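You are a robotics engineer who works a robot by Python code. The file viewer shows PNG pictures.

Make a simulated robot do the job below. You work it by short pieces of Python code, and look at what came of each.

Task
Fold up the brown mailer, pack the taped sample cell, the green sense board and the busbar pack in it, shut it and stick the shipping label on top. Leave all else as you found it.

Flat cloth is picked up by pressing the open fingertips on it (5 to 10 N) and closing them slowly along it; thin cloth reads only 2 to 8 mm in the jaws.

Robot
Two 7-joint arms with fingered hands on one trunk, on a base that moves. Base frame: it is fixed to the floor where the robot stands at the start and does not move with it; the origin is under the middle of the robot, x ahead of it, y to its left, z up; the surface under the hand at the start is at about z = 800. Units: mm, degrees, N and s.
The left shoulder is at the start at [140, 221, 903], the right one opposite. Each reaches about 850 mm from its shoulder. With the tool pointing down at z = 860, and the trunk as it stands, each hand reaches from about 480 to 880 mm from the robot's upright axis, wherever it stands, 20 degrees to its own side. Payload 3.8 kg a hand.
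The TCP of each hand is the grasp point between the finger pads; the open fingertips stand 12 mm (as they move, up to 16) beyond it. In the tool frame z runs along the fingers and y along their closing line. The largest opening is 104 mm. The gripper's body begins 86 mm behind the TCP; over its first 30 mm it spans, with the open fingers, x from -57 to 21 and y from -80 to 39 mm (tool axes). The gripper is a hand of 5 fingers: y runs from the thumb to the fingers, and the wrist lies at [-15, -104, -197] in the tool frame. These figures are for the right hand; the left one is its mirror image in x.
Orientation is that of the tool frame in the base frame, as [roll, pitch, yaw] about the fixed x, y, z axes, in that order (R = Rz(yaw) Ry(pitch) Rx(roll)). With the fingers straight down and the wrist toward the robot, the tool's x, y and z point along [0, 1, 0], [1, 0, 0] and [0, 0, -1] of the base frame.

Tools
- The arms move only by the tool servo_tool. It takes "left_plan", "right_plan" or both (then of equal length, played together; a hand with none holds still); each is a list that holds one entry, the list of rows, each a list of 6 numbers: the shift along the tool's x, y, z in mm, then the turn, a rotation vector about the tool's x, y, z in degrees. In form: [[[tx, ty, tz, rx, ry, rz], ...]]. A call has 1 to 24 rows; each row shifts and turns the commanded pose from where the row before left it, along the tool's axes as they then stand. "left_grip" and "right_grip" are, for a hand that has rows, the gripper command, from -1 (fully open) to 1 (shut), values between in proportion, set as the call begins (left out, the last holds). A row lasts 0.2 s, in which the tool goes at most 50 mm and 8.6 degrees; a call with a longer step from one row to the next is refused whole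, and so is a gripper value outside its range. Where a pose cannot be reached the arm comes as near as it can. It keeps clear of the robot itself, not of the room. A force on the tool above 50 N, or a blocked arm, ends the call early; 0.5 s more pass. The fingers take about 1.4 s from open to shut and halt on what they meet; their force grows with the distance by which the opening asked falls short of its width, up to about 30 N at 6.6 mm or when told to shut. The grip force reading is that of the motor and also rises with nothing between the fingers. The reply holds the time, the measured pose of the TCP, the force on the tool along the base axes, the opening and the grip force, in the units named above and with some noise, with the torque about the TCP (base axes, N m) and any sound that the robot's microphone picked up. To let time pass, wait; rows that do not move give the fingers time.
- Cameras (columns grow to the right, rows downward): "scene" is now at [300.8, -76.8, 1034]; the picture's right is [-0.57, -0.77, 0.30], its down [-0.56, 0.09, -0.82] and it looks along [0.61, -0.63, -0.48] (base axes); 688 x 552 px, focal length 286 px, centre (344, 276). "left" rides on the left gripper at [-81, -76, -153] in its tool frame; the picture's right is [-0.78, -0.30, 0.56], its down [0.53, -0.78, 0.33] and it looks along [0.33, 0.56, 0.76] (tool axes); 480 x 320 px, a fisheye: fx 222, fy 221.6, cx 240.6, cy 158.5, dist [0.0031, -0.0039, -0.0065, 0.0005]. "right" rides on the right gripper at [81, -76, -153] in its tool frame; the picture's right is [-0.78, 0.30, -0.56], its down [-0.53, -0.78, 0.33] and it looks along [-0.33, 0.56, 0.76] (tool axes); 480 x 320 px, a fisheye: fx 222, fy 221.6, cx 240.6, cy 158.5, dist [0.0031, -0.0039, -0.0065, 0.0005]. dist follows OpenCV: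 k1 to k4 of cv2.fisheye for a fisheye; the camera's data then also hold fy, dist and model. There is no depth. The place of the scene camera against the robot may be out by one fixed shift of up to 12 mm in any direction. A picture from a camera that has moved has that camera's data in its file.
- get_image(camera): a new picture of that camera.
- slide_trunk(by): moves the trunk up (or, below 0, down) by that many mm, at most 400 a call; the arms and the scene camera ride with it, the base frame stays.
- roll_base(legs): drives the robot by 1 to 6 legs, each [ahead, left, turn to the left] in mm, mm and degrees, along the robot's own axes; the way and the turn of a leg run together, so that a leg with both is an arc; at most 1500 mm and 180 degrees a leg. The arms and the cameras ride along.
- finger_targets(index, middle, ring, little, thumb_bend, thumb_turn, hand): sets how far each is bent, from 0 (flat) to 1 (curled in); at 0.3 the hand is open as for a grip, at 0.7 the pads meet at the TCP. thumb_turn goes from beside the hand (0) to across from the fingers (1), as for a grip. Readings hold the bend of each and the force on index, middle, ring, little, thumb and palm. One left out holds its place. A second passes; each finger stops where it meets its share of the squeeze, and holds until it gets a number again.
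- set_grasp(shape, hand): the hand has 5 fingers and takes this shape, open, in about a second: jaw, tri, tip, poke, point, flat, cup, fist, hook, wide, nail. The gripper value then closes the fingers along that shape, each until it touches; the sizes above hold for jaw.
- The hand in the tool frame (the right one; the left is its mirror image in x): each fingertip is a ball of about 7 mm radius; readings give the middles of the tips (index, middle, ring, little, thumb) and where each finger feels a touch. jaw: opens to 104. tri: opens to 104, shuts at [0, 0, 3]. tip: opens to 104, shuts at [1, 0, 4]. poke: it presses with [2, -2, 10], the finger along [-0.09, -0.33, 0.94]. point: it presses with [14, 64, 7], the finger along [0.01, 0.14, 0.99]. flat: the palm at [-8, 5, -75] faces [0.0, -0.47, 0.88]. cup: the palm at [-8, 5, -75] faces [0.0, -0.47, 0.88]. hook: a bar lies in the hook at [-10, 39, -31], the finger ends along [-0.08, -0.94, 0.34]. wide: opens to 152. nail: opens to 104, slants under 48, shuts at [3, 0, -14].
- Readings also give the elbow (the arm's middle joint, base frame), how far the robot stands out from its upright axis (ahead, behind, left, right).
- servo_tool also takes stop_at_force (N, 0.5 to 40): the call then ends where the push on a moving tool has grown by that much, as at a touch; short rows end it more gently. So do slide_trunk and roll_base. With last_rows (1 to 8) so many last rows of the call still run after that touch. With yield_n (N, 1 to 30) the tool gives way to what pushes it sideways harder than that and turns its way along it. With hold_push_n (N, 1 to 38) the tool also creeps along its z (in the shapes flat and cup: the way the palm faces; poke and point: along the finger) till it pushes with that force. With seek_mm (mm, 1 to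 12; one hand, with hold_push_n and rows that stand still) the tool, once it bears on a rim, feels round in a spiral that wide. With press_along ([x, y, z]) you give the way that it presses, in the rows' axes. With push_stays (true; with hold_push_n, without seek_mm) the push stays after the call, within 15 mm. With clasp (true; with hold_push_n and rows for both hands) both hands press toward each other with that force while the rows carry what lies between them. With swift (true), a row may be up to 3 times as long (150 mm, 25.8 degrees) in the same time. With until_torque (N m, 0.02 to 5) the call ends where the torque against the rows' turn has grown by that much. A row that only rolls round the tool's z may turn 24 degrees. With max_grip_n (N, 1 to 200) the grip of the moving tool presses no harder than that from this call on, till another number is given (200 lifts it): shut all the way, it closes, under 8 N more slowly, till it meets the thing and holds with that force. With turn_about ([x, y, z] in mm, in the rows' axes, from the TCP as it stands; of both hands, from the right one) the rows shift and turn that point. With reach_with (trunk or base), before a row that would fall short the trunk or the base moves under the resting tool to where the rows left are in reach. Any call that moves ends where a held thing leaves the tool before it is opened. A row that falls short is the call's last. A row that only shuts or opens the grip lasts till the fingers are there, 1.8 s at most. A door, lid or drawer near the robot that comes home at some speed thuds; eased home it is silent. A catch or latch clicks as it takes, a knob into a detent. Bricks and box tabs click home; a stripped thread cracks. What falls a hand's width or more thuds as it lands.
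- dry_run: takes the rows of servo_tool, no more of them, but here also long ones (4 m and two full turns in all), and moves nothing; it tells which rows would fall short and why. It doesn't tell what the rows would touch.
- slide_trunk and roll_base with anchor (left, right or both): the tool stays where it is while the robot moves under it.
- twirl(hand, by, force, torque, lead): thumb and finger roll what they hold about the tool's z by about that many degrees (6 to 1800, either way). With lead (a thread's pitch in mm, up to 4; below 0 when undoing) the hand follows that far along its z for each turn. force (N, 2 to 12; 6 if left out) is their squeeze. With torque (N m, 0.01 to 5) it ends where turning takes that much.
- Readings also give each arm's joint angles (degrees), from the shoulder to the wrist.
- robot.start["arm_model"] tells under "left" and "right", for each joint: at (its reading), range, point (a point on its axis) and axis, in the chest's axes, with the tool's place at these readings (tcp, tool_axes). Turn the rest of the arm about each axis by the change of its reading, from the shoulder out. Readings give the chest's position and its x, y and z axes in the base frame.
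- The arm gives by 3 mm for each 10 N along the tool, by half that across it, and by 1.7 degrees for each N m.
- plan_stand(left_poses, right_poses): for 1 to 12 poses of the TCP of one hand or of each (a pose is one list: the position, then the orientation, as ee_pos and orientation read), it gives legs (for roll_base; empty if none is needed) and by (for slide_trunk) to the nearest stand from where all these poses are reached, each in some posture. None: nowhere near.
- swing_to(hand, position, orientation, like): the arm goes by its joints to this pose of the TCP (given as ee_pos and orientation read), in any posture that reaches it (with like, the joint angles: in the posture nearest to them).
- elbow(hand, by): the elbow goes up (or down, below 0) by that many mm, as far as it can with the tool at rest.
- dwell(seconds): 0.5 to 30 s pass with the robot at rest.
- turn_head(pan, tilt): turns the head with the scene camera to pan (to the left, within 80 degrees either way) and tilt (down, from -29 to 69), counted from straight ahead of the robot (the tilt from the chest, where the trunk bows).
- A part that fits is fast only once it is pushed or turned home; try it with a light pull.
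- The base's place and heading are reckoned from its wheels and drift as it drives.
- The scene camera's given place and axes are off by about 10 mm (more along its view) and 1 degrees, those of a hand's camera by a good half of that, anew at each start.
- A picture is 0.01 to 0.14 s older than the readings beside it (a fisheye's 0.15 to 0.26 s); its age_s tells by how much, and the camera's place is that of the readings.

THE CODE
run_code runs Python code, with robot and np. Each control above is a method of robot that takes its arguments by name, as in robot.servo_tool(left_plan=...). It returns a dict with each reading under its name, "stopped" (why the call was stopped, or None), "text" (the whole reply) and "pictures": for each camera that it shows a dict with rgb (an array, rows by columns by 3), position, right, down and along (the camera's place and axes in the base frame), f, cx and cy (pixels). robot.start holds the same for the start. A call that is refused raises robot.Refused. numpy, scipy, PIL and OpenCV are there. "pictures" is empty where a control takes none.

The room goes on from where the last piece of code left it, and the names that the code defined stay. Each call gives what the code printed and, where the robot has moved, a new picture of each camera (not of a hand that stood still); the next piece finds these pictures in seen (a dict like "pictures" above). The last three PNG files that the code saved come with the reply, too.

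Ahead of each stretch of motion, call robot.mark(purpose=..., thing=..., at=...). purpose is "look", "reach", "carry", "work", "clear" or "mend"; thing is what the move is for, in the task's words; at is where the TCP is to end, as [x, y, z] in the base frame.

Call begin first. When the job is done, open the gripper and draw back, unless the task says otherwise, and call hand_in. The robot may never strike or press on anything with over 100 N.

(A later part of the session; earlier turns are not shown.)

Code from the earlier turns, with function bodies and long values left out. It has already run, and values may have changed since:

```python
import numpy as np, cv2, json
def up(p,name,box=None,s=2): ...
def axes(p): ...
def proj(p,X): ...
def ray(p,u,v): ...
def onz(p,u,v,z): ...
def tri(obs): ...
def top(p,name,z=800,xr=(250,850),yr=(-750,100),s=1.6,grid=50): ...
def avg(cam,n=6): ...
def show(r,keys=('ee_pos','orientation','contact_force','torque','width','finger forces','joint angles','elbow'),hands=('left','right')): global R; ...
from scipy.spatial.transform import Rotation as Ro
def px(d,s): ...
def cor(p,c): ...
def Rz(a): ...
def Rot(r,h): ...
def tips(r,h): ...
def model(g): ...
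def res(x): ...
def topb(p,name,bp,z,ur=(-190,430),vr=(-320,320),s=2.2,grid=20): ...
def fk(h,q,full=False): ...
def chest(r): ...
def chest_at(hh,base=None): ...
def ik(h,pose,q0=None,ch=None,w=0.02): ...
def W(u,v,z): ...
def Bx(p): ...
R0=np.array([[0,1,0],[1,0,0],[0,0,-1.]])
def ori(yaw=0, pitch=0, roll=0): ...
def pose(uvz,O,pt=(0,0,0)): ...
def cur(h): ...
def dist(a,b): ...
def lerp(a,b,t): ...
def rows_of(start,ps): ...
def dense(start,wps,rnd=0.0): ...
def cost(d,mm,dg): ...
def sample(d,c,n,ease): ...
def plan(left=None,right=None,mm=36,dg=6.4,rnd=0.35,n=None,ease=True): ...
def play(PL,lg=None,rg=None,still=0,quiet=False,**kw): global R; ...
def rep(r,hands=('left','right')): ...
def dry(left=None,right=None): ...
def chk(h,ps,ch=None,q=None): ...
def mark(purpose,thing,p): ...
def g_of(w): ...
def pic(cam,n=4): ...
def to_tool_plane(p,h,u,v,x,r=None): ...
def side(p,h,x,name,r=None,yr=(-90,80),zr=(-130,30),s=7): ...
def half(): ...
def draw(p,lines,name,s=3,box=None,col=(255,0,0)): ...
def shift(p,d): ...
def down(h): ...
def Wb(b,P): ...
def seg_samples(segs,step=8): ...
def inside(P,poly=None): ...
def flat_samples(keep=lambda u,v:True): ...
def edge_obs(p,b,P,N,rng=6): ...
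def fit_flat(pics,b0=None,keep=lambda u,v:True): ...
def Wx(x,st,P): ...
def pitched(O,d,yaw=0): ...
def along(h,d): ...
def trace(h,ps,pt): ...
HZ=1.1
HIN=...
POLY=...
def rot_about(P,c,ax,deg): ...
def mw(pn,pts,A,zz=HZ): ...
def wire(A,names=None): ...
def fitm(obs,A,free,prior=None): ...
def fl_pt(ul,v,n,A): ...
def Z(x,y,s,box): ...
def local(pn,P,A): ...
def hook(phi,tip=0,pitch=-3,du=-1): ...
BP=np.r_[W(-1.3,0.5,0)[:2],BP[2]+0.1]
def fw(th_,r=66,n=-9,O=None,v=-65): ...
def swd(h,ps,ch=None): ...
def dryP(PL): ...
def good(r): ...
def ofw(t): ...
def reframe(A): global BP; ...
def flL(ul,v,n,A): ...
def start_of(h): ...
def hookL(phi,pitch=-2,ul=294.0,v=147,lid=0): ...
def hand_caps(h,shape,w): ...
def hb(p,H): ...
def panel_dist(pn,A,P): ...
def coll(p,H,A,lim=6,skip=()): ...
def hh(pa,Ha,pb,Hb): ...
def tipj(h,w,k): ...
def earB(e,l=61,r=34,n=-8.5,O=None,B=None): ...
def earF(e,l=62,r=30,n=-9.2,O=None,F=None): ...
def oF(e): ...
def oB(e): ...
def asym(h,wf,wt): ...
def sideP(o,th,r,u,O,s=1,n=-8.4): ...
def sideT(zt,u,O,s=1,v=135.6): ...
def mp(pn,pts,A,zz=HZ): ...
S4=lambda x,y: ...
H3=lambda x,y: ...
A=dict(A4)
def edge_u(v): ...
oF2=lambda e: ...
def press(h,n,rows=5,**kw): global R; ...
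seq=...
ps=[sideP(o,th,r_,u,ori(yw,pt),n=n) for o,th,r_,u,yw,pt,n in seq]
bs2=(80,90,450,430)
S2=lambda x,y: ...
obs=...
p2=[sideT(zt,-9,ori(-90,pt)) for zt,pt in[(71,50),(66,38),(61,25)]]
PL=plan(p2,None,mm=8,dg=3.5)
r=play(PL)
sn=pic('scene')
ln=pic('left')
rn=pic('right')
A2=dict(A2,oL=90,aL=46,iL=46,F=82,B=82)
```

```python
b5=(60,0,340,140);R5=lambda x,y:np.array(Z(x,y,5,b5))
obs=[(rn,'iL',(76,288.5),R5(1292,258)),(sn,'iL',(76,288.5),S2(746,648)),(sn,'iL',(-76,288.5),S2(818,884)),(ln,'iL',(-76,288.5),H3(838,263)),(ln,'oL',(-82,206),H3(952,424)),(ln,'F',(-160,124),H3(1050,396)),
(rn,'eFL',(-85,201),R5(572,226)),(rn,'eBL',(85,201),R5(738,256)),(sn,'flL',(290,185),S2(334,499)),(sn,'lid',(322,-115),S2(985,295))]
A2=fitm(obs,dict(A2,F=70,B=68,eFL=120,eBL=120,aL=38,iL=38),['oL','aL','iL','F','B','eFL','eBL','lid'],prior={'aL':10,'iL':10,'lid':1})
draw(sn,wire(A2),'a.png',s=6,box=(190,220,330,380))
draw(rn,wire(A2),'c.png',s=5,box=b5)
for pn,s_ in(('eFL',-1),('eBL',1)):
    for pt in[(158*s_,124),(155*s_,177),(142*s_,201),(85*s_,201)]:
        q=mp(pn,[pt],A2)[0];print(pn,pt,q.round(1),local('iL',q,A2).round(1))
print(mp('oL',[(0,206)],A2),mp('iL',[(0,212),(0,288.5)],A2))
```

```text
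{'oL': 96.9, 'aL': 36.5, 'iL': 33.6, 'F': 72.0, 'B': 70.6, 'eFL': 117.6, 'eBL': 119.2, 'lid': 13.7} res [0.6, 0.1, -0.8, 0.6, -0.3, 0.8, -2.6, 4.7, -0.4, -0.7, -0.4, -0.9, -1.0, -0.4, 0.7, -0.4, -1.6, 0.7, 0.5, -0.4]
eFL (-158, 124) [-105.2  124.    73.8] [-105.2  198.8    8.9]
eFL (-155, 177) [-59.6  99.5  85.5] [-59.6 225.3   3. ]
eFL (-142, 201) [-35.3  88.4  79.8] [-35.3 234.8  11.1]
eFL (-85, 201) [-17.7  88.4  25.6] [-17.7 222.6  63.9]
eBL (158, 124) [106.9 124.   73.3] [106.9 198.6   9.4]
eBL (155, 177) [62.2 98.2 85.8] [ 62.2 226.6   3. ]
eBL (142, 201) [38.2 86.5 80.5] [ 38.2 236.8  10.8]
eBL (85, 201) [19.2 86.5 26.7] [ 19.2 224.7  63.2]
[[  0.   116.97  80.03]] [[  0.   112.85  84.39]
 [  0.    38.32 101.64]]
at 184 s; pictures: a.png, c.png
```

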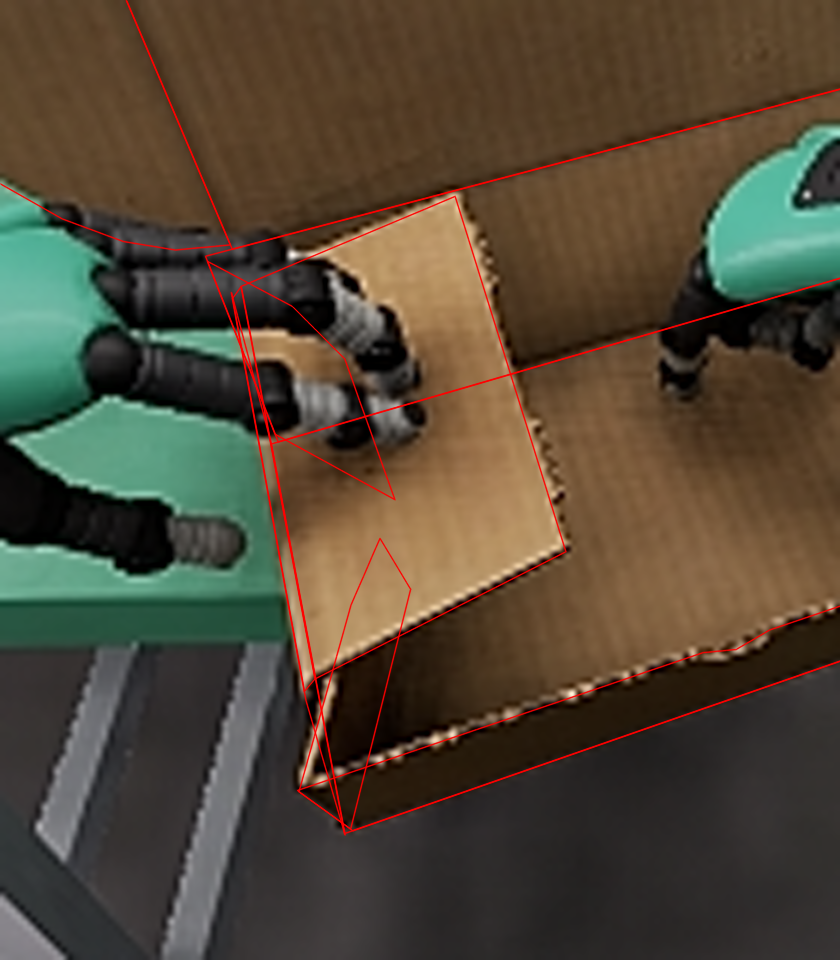

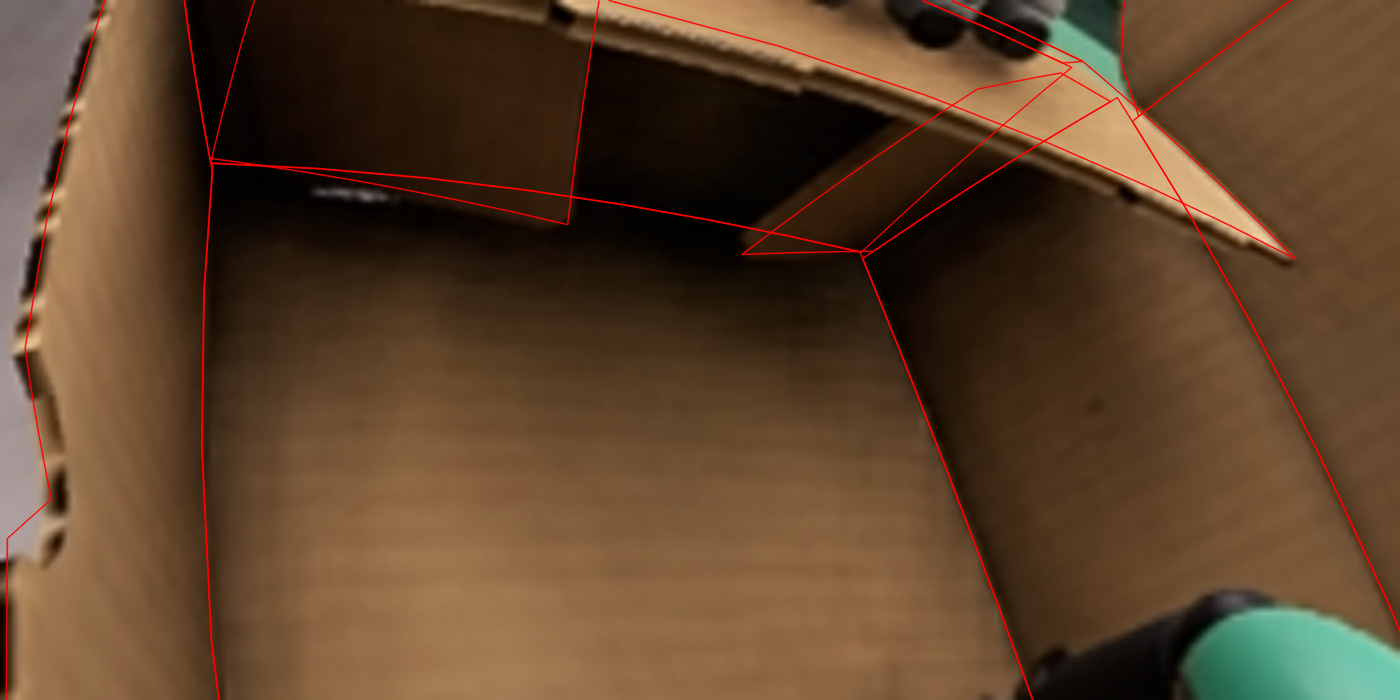

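```python
r=robot.dwell(seconds=2);R=r;rep(r,['left','right'])
sn=pic('scene');ln=pic('left');rn=pic('right')
draw(sn,wire(A2),'a.png',s=6,box=(190,220,330,380))
up(ln,'b.png',(260,70,400,230),7)
draw(rn,wire(A2),'c.png',s=5,box=b5)
```

```text
t 187.6 stopped: None
left uvz [ -4.7 125.4  74.9] F [-1.5  6.4 13.3] T [-0.84, -0.26, -0.1] w 54.7 ff [7.5, 7.3, 0.0, 0.0, 0.0, 0.1] q [13, 74, -33, 107, -43, 39, 94] elb [-212.  521.  315.]
   index [-11.9  73.3  96.8] mid [  6.   71.  100.3] thumb [-11.1 135.6  65.9]
right uvz [  9.8 -61.2  10.6] F [-0.2 -1.8 19.6] T [-0.3, 0.25, -0.05] w 87.7 ff [7.3, 0.0, 0.0, 0.0, 11.7, 0.1] q [92, 19, -121, 80, 110, -22, -24] elb [-289. -302.  373.]
   index [ 45.1 -21.8   7.9] mid [ 13.1 -70.7  57.5] thumb [ -30.9 -106.6    8.5]
  * left_mean force [-3.17, 5.83, 13.88]
  * left_touch [[-7.2, 55.0, 7.8], [8.7, 63.0, 9.1], None, None, None]
  * right_mean force [0.31, -1.65, 19.05]
  * right_still pressing with 20
  * right_touch [[3.6, 57.4, 9.0], None, None, None, [3.7, -67.0, 7.5]]
  * stops so far 1, the hardest at 56 N
at 189 s; pictures: scene, a.png, b.png, c.png
```

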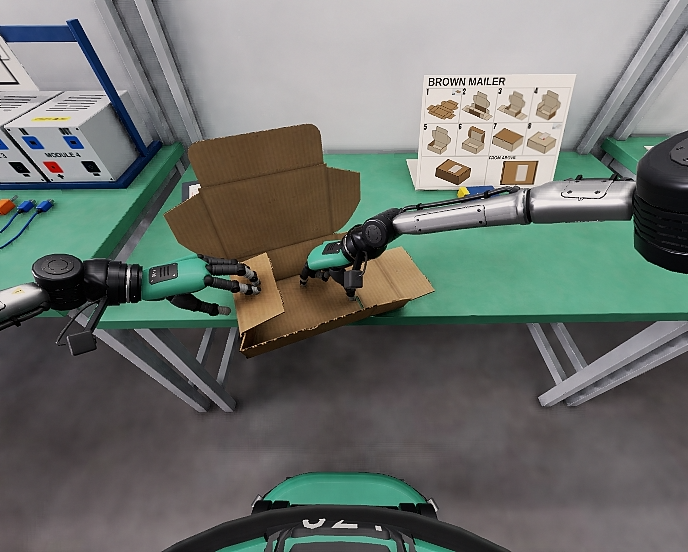

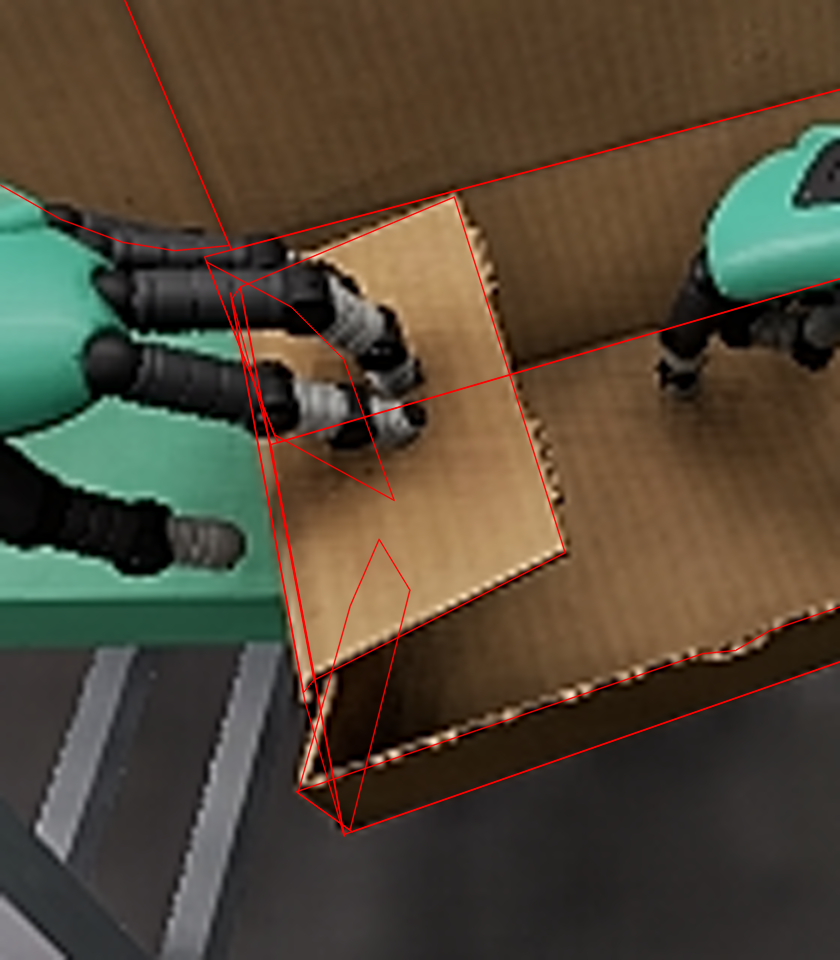

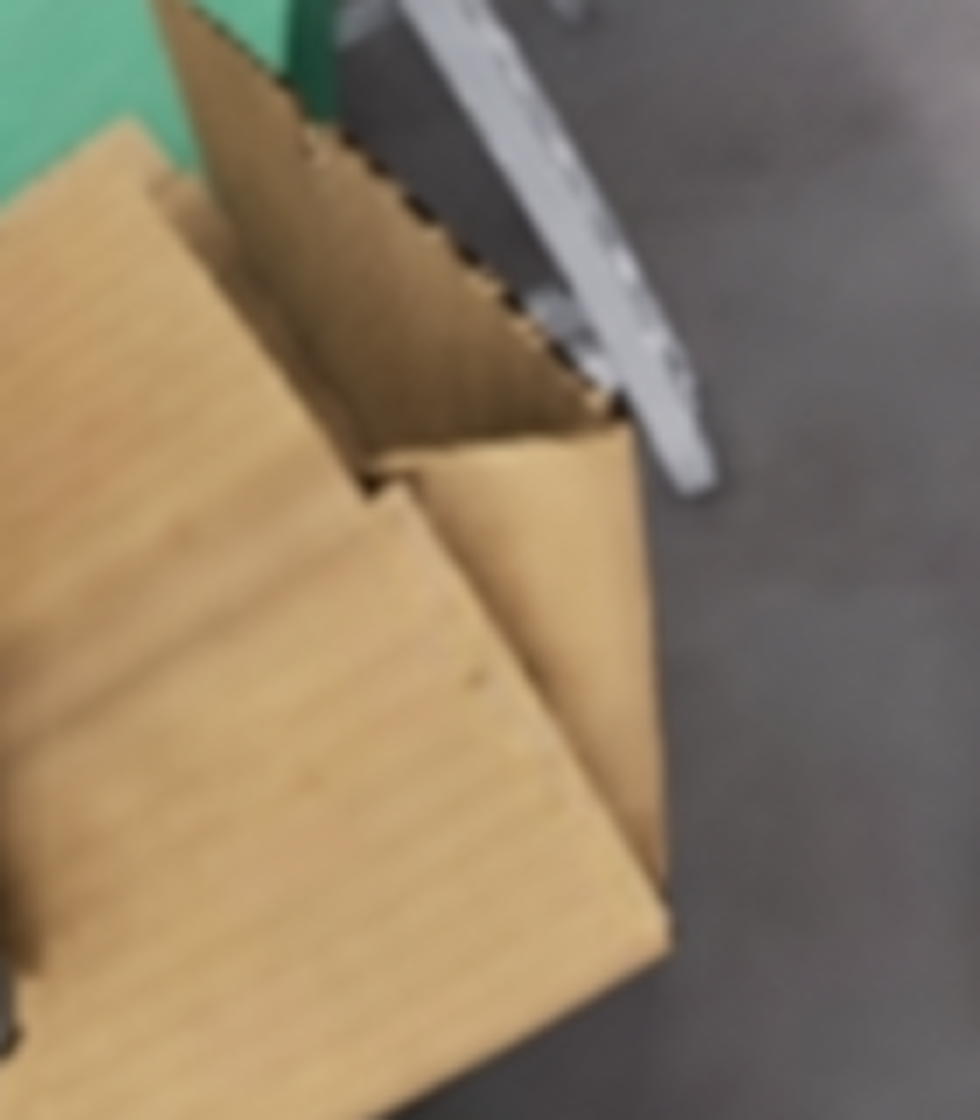

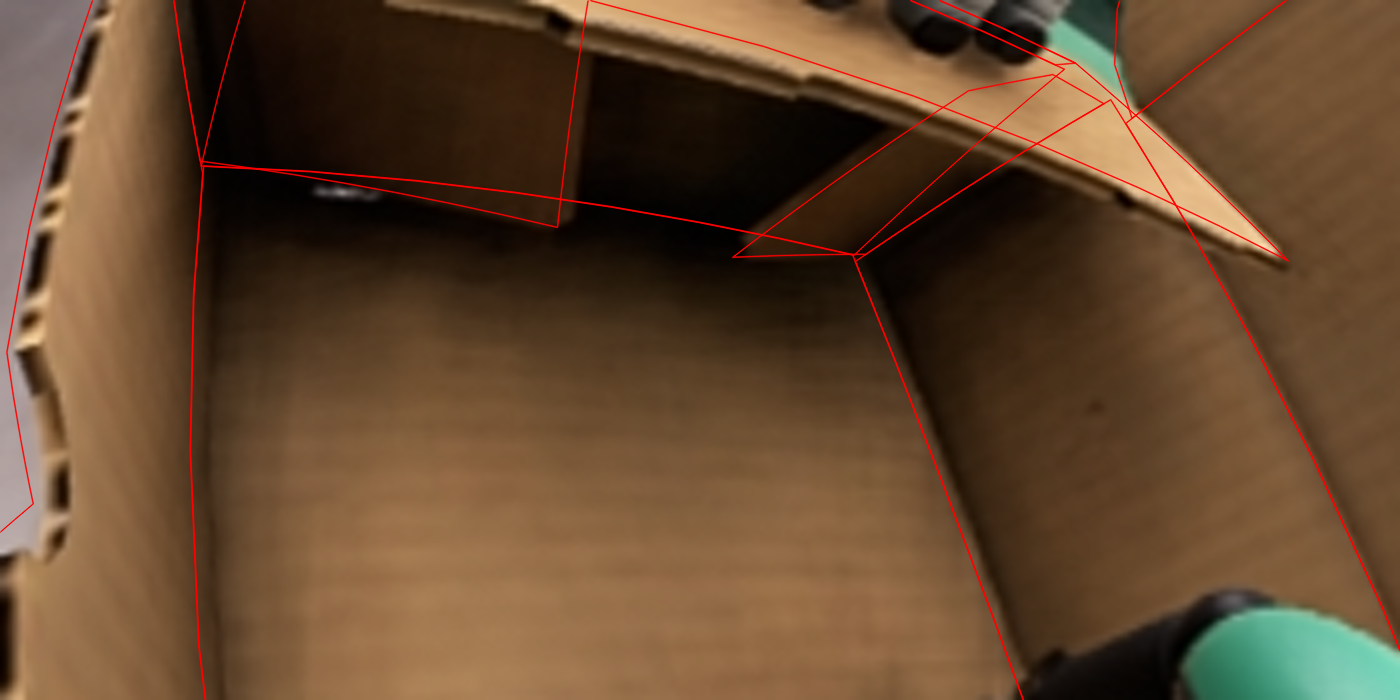

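```python
A=dict(A2)
print(POLY['flR'],POLY['eBR'],HIN['eBR'],HIN['eFR'])
print([j for j in robot.start['arm_model']['right']['range']])
print(mp('flR',POLY['flR'],A).round(0)); print(mp('eBR',POLY['eBR'],A).round(0))
print(R['right_fingertips'],R['right_joint angles'])
```

```text
[(162, -115), (166, -132), (175, -146), (190, -160), (230, -185), (290, -185), (313, -118), (313, -115)] [(85, -124), (85, -201), (142, -201), (155, -177), (158, -124)] ('B', (0, -124), (-1, 0, 0)) ('F', (0, -124), (-1, 0, 0))
[[-66.0, 170.0], [-23.0, 147.0], [-147.0, 147.0], [2.0, 144.0], [-164.0, 164.0], [-115.0, 115.0], [-172.0, 172.0]]
[[ 108. -115.   77.]
 [ 108. -132.   81.]
 [ 109. -146.   90.]
 [ 111. -160.  105.]
 [ 114. -185.  145.]
 [ 120. -185.  205.]
 [ 123. -118.  227.]
 [ 123. -115.  227.]]
[[  83. -124.    4.]
 [  83. -201.    4.]
 [ 102. -201.   58.]
 [ 106. -177.   70.]
 [ 107. -124.   73.]]
[[0.2, 52.8, 3.9], [-9.0, -3.8, -47.0], [-24.6, -7.3, -55.8], [-35.8, -7.9, -62.7], [-0.2, -61.0, 0.7]] [92.1, 18.9, -120.6, 79.5, 110.2, -21.7, -23.9]
at 189 s; pictures: none, as the robot has not moved
```

```python
def tip_caps(h,w):
    a=hand_caps(h,'jaw',w);b=hand_caps(h,'nail',46)
    ia=np.array([n.startswith(('index','th','palm','wrist','cam')) for n in a[2]]);ib=np.array([n.startswith(('middle','ring','little')) for n in b[2]])
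    P=a[0].copy();m=-1 if h=='left' else 1
    k=np.char.startswith(a[2],'index');P[k,0]=m*np.interp(P[k,2],[-76,4],[6,0.5])
    return tuple(np.concatenate([x[ia],y[ib]]) for x,y in zip((P,a[1],a[2]),b))
HT=tip_caps('right',104)
IR=(0.5,58.5,3.3);TR=(0,-59.5,2)
def clr(p,H,A,touch=(),panels=None):
    P=hb(p,H);best=(99,'')
    for pn in (panels or POLY):
        d=panel_dist(pn,A,P)-H[1]
        for t in touch:
            if pn==t[0]:
                k=(H[2]==t[1]);d=np.where(k,d+t[2],d)
        i=d.argmin()
        if d[i]<best[0]:best=(d[i],pn+'-'+H[2][i])
    return best
def eBRp(e,O,l=62,r=46,n=-8.4): return pose(mp('eBR',[(81.5+r,-124-l,HZ+n)],dict(A,eBR=e))[0],O,IR)
PN=['base','B','F','lid','flR','eBR','eFR','oR','iR','tuck']
for e in(0,30,60,90,115,138):
    res=[]
    for yw in(-30,-15,0,15,30):
        for pt in(-25,-12,0,12):
            for ro in(0,15,30,45):
                p=eBRp(e,ori(yw,pt,ro));c=clr(p,HT,dict(A,eBR=e),[('eBR','indexT',7),('eBR','index',3)],PN);res.append((round(min(c[0],6.5),1),yw,pt,ro,c[1]))
    good_=[x for x in res if x[0]>=5.5]
    print(e,len(good_),[x[1:4] for x in good_][:60])
```

```text
0 1 [(30, -25, 45)]
30 9 [(-15, -25, 45), (0, -25, 45), (15, -25, 30), (15, -25, 45), (15, -12, 45), (30, -25, 30), (30, -25, 45), (30, -12, 45), (30, 0, 45)]
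60 29 [(-30, -25, 30), (-30, -25, 45), (-30, -12, 45), (-15, -25, 30), (-15, -25, 45), (-15, -12, 30), (-15, -12, 45), (-15, 0, 45), (0, -25, 30), (0, -25, 45), (0, -12, 30), (0, -12, 45), (0, 0, 45), (0, 12, 45), (15, -25, 30), (15, -25, 45), (15, -12, 30), (15, -12, 45), (15, 0, 30), (15, 0, 45), (15, 12, 45), (30, -25, 30), (30, -25, 45), (30, -12, 30), (30, -12, 45), (30, 0, 30), (30, 0, 45), (30, 12, 30), (30, 12, 45)]
90 43 [(-30, -25, 15), (-30, -25, 30), (-30, -25, 45), (-30, -12, 30), (-30, -12, 45), (-30, 0, 30), (-30, 0, 45), (-30, 12, 45), (-15, -25, 15), (-15, -25, 30), (-15, -25, 45), (-15, -12, 30), (-15, -12, 45), (-15, 0, 30), (-15, 0, 45), (-15, 12, 30), (-15, 12, 45), (0, -25, 30), (0, -25, 45), (0, -12, 30), (0, -12, 45), (0, 0, 30), (0, 0, 45), (0, 12, 30), (0, 12, 45), (15, -25, 30), (15, -25, 45), (15, -12, 30), (15, -12, 45), (15, 0, 30), (15, 0, 45), (15, 12, 15), (15, 12, 30), (15, 12, 45), (30, -25, 45), (30, -12, 30), (30, -12, 45), (30, 0, 15), (30, 0, 30), (30, 0, 45), (30, 12, 15), (30, 12, 30), (30, 12, 45)]
115 57 [(-30, -25, 15), (-30, -25, 30), (-30, -25, 45), (-30, -12, 15), (-30, -12, 30), (-30, -12, 45), (-30, 0, 15), (-30, 0, 30), (-30, 0, 45), (-30, 12, 15), (-30, 12, 30), (-30, 12, 45), (-15, -25, 15), (-15, -25, 30), (-15, -25, 45), (-15, -12, 15), (-15, -12, 30), (-15, -12, 45), (-15, 0, 15), (-15, 0, 30), (-15, 0, 45), (-15, 12, 15), (-15, 12, 30), (-15, 12, 45), (0, -25, 30), (0, -25, 45), (0, -12, 15), (0, -12, 30), (0, -12, 45), (0, 0, 15), (0, 0, 30), (0, 0, 45), (0, 12, 15), (0, 12, 30), (0, 12, 45), (15, -25, 30), (15, -25, 45), (15, -12, 15), (15, -12, 30), (15, -12, 45), (15, 0, 15), (15, 0, 30), (15, 0, 45), (15, 12, 0), (15, 12, 15), (15, 12, 30), (15, 12, 45), (30, -25, 45), (30, -12, 30), (30, -12, 45), (30, 0, 15),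 (30, 0, 30), (30, 0, 45), (30, 12, 0), (30, 12, 15), (30, 12, 30), (30, 12, 45)]
138 61 [(-30, -25, 15), (-30, -25, 30), (-30, -25, 45), (-30, -12, 15), (-30, -12, 30), (-30, -12, 45), (-30, 0, 15), (-30, 0, 30), (-30, 0, 45), (-30, 12, 0), (-30, 12, 15), (-30, 12, 30), (-30, 12, 45), (-15, -25, 15), (-15, -25, 30), (-15, -25, 45), (-15, -12, 15), (-15, -12, 30), (-15, -12, 45), (-15, 0, 0), (-15, 0, 15), (-15, 0, 30), (-15, 0, 45), (-15, 12, 0), (-15, 12, 15), (-15, 12, 30), (-15, 12, 45), (0, -25, 30), (0, -25, 45), (0, -12, 15), (0, -12, 30), (0, -12, 45), (0, 0, 0), (0, 0, 15), (0, 0, 30), (0, 0, 45), (0, 12, 0), (0, 12, 15), (0, 12, 30), (0, 12, 45), (15, -12, 15), (15, -12, 30), (15, -12, 45), (15, 0, 0), (15, 0, 15), (15, 0, 30), (15, 0, 45), (15, 12, 0), (15, 12, 15), (15, 12, 30), (15, 12, 45), (30, -12, 30), (30, -12, 45), (30, 0, 0), (30, 0, 15), (30, 0, 30), (30, 0, 45), (30, 12, 0), (30, 12, 15), (30, 12, 30)]
at 189 s; pictures: none, as the robot has not moved
```

```python
def ori2(yaw=0,tilt=0,roll=0): return Rz(BP[2]+yaw)@Ro.from_euler('y',-tilt,degrees=True).as_matrix()@Ro.from_euler('x',roll,degrees=True).as_matrix()@R0
def eFRp(e,O,l=62,r=46,n=-9.1,AA=None): return pose(mp('eFR',[(-81.5-r,-124-l,HZ+n)],dict(AA or A,eFR=e))[0],O,TR)
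def tabz(p,H): return (hb(p,H)[:,2]-H[1]).min()
q=None
print('back')
for yw,ti,ro in[(0,0,55),(0,-10,60),(-10,-10,60),(0,0,70),(-10,0,70),(-10,-10,75),(10,-10,60),(0,-20,60)]:
    out=[]
    for e in(-12,0,30,60,90,115,138):
        p=eBRp(e,ori2(yw,ti,ro));c=clr(p,HT,dict(A,eBR=e),[('eBR','indexT',7),('eBR','index',3)],PN);out.append(f"{c[1]}:{c[0]:.0f}")
    print((yw,ti,ro),out)
print('front')
for yw,ti,ro in[(0,25,55),(20,25,55),(0,30,70),(20,30,70),(30,30,40),(15,35,60)]:
    out=[]
    for e in(-12,0,30,60,90,115,138):
        p=eFRp(e,ori2(yw,ti,ro));c=clr(p,HT,dict(A,eFR=e,eBR=78),[('eFR','thumbT',7),('eFR','thumb',3)],PN);out.append(f"{c[1]}:{c[0]:.0f}")
    print((yw,ti,ro),out)
chk('right',[eBRp(-12,ori2(0,-10,60)),eBRp(138,ori2(0,-10,60)),eFRp(-12,ori2(15,30,60)),eFRp(138,ori2(15,30,60)),pose((0,-124,95),ori2(0,0,82))])
```

```text
back
(0, 0, 55) ['eBR-index:-6', 'eBR-index:-5', 'eBR-index:4', 'eBR-indexT:7', 'eBR-indexT:7', 'eBR-indexT:7', 'eBR-indexT:7']
(0, -10, 60) ['eBR-index:-6', 'eBR-index:-3', 'eBR-index:6', 'eBR-indexT:7', 'eBR-indexT:7', 'eBR-indexT:7', 'eBR-indexT:7']
(-10, -10, 60) ['eBR-index:-6', 'eBR-index:-5', 'eBR-index:4', 'eBR-indexT:7', 'eBR-indexT:7', 'eBR-indexT:7', 'eBR-indexT:7']
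(0, 0, 70) ['eBR-index:-5', 'eBR-index:-2', 'eBR-index:6', 'eBR-indexT:7', 'eBR-indexT:7', 'eBR-indexT:7', 'eBR-indexT:7']
(-10, 0, 70) ['eBR-index:-6', 'eBR-index:-4', 'eBR-index:3', 'eBR-indexT:7', 'eBR-indexT:7', 'eFR-wrist:7', 'eFR-wrist:-2']
(-10, -10, 75) ['eBR-index:-6', 'eBR-index:-3', 'eBR-index:5', 'eBR-indexT:7', 'eBR-indexT:7', 'eBR-indexT:7', 'eBR-indexT:7']
(10, -10, 60) ['eBR-index:-4', 'eBR-index:-0', 'eBR-indexT:7', 'eBR-indexT:7', 'eBR-indexT:7', 'eBR-indexT:7', 'eBR-indexT:7']
(0, -20, 60) ['eBR-index:-5', 'eBR-index:-1', 'eBR-index:7', 'eBR-indexT:7', 'eBR-indexT:7', 'eBR-indexT:7', 'eBR-indexT:7']
front
(0, 25, 55) ['eFR-thumb:-6', 'eFR-thumb:-3', 'eFR-thumb:6', 'eFR-thumbT:7', 'eFR-thumbT:7', 'eFR-thumbT:7', 'eBR-little:-1']
(20, 25, 55) ['eFR-thumbT:-2', 'eFR-thumb:-5', 'eFR-thumb:1', 'eFR-thumbT:7', 'eFR-thumbT:7', 'eBR-little:-4', 'eBR-littleT:3']
(0, 30, 70) ['eFR-thumb:-3', 'eFR-thumb:-1', 'eFR-thumbT:7', 'eFR-thumbT:7', 'eFR-thumbT:7', 'eFR-thumbT:7', 'eBR-little:-8']
(20, 30, 70) ['eFR-thumbT:-2', 'eFR-thumb:-3', 'eFR-thumb:3', 'eFR-thumbT:7', 'eBR-ring:7', 'eBR-little:-9', 'eBR-little:-7']
(30, 30, 40) ['eFR-thumb:-3', 'eFR-thumb:-6', 'eFR-thumb:-1', 'eFR-thumbT:7', 'eFR-thumbT:7', 'eFR-thumbT:7', 'eFR-thumbT:7']
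(15, 35, 60) ['eFR-thumb:-4', 'eFR-thumb:-4', 'eFR-thumb:4', 'eFR-thumbT:7', 'eFR-thumbT:7', 'eBR-little:6', 'eBR-little:4']
right err 0.0 [ 70.  22. -89.  37. 152. -53. -18.] elb [-323. -302.  285.] wr [ -29. -364.  151.]
right err 0.0 [  75.   39. -100.   81.  148.  -26.   -4.] elb [-376. -362.  314.] wr [ -94. -265.  174.]
right err 0.0 [ 45.  42. -65.  67. 162. -60. -67.] elb [-445. -352.  233.] wr [-149. -378.   91.]
right err 0.0 [ 51.  30. -69.  66. 159. -49. -62.] elb [-390. -316.  226.] wr [ -83. -279.  112.]
right err 0.0 [ 51.  36. -71.  67. 162. -46. -27.] elb [-408. -336.  235.] wr [-104. -321.  108.]
at 189 s; pictures: none, as the robot has not moved
```

```python
OFF={}
def start_of(h):
    c=cur(h)
    if h in OFF and OFF[h][0] is R: return (c[0]+np.array(OFF[h][1],float),c[1])
    return c
def loaded(h,d): OFF[h]=(R,d)
loaded('right',(0,0,-6))
c=start_of('right')
oBR=lambda e:ori2(np.interp(e,[0,60,138],[16,6,0]),np.interp(e,[0,138],[-12,-6]),np.interp(e,[0,138],[60,56]))
pre=eBRp(-15,oBR(0),l=66,r=44)
RW=[shift(c,(0,0,32)),pose((44,-120,52),ori(42,0,12),IR),pose((52,-215,56),ori(28,-6,38),IR),pose((100,-228,48),oBR(0),IR),pose((122,-214,42),oBR(0),IR),pre]
PL=plan(None,RW,mm=32,dg=6.2)
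for p in PL['right']: print(Bx(p[0]+p[1]@IR).round(0),Bx(p[0]+p[1]@TR).round(0),coll(p,HT,A,lim=10))
dryP(PL)
es=np.linspace(0,138,11)
FP=[eBRp(e,oBR(e),l=np.interp(e,[0,50],[66,62]),r=np.interp(e,[0,138],[44,38])) for e in es]
for e,p in zip(es,FP): print(round(e),Bx(p[0]+p[1]@IR).round(0),coll(p,HT,dict(A,eBR=e),lim=8))
```

```text
[ 49. -18.  25.] [ -30. -105.   23.] 
[ 48. -37.  37.] [ -33. -123.   36.] 
[ 47. -64.  43.] [ -36. -148.   42.] 
[ 45. -95.  48.] [ -40. -176.   48.] 
[  45. -127.   52.] [ -43. -205.   54.] 
[  47. -154.   54.] [ -45. -228.   57.] 
[  49. -180.   55.] [ -46. -249.   61.] 
[  53. -202.   55.] [ -46. -266.   64.] 
[  61. -215.   55.] [ -41. -273.   67.] 
[  73. -220.   53.] [ -33. -271.   68.] 
[  83. -223.   52.] [ -25. -267.   70.] 
[  93. -225.   50.] [ -16. -263.   71.] 
[ 107. -223.   46.] [  -3. -257.   71.] 
[ 121. -207.   40.] [  11. -240.   65.] 
[ 120. -186.   34.] [   9. -219.   59.] 
15 rows; right hand would fall short: row 9, 10, 11, 12, 13, 14 (row 9: the arm is stretched; short by 5.0 mm and 3.0 degrees; the last pose is in reach with the trunk moved by -150.0 mm; with reach_with the robot looks for a place from which the rows are in reach)
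right shoulder-wrist 508 679; !! [509. 509. 515. 524. 542. 564. 588. 612. 631. 645. 655. 664. 674. 680. 672.]

0 [ 104. -190.   40.] eBR-index:-1 eBR-indexT:-0
14 [  89. -189.   44.] eBR-index:2 eBR-indexT:-0
28 [  75. -184.   49.] eBR-index:4 eBR-indexT:-0
41 [  62. -177.   53.] eBR-index:6 eBR-indexT:-0
55 [  52. -166.   56.] eBR-indexT:-0
69 [  43. -154.   58.] eBR-indexT:-0
83 [  38. -140.   59.] eBR-indexT:-0
97 [  36. -125.   59.] eBR-indexT:-0
110 [  37. -110.   58.] eBR-indexT:-0
124 [ 41. -96.  56.] eBR-indexT:-0
138 [ 49. -84.  53.] eBR-indexT:-0
at 191 s; pictures: scene
```

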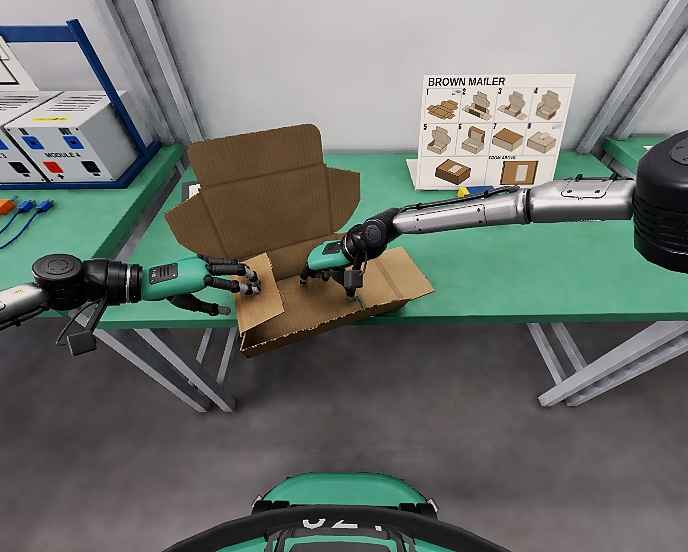

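```python
mark('reach','brown mailer: stand nearer for the right ears',cur('right'))
r=robot.roll_base(legs=[[90,-45,0]],anchor='both');R=r;rep(r,['left','right']);print(r['robot x, y, heading'] if 'robot x, y, heading' in r else '')
sn=pic('scene');ln=pic('left');rn=pic('right')
up(sn,'c.png',(0,0,688,552),2)
bs=(90,110,460,450)
draw(sn,wire(A),'a.png',s=4,box=bs)
draw(ln,wire(A),'b.png',s=3)
```

```text
t 193.3 stopped: None
left uvz [ -2.4 123.4  74.4] F [-2.6  5.6 15.2] T [-0.93, -0.23, -0.12] w 53.8 ff [9.8, 6.5, 0.0, 0.0, 0.0, 0.0] q [-3, 92, -30, 114, -12, 35, 66] elb [-180.  493.  395.]
   index [-9.7 71.4 96.4] mid [ 7.3 69.2 99.6] thumb [ -8.7 133.7  65.4]
right uvz [ 10.5 -62.2  10.9] F [ 1.1 -2.4 19.9] T [-0.2, 0.17, -0.01] w 89.0 ff [8.9, 0.0, 0.1, 0.0, 10.7, 0.0] q [108, 7, -141, 92, 99, -3, 9] elb [-217. -303.  448.]
   index [ 44.9 -23.2   8.2] mid [ 13.7 -71.5  57.9] thumb [ -29.9 -107.8    8.8]
  * left_touch [[-6.9, 55.3, 7.5], [9.2, 61.9, 10.2], None, None, None]
  * right_still pressing with 20
  * right_touch [[2.2, 56.1, 9.5], None, None, None, [2.3, -66.0, 7.0]]
  * stops so far 1, the hardest at 56 N
  * cut short leg 1
[-181.1, -426.5, -9.3]
at 194 s; pictures: scene, left, c.png, a.png, b.png
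```

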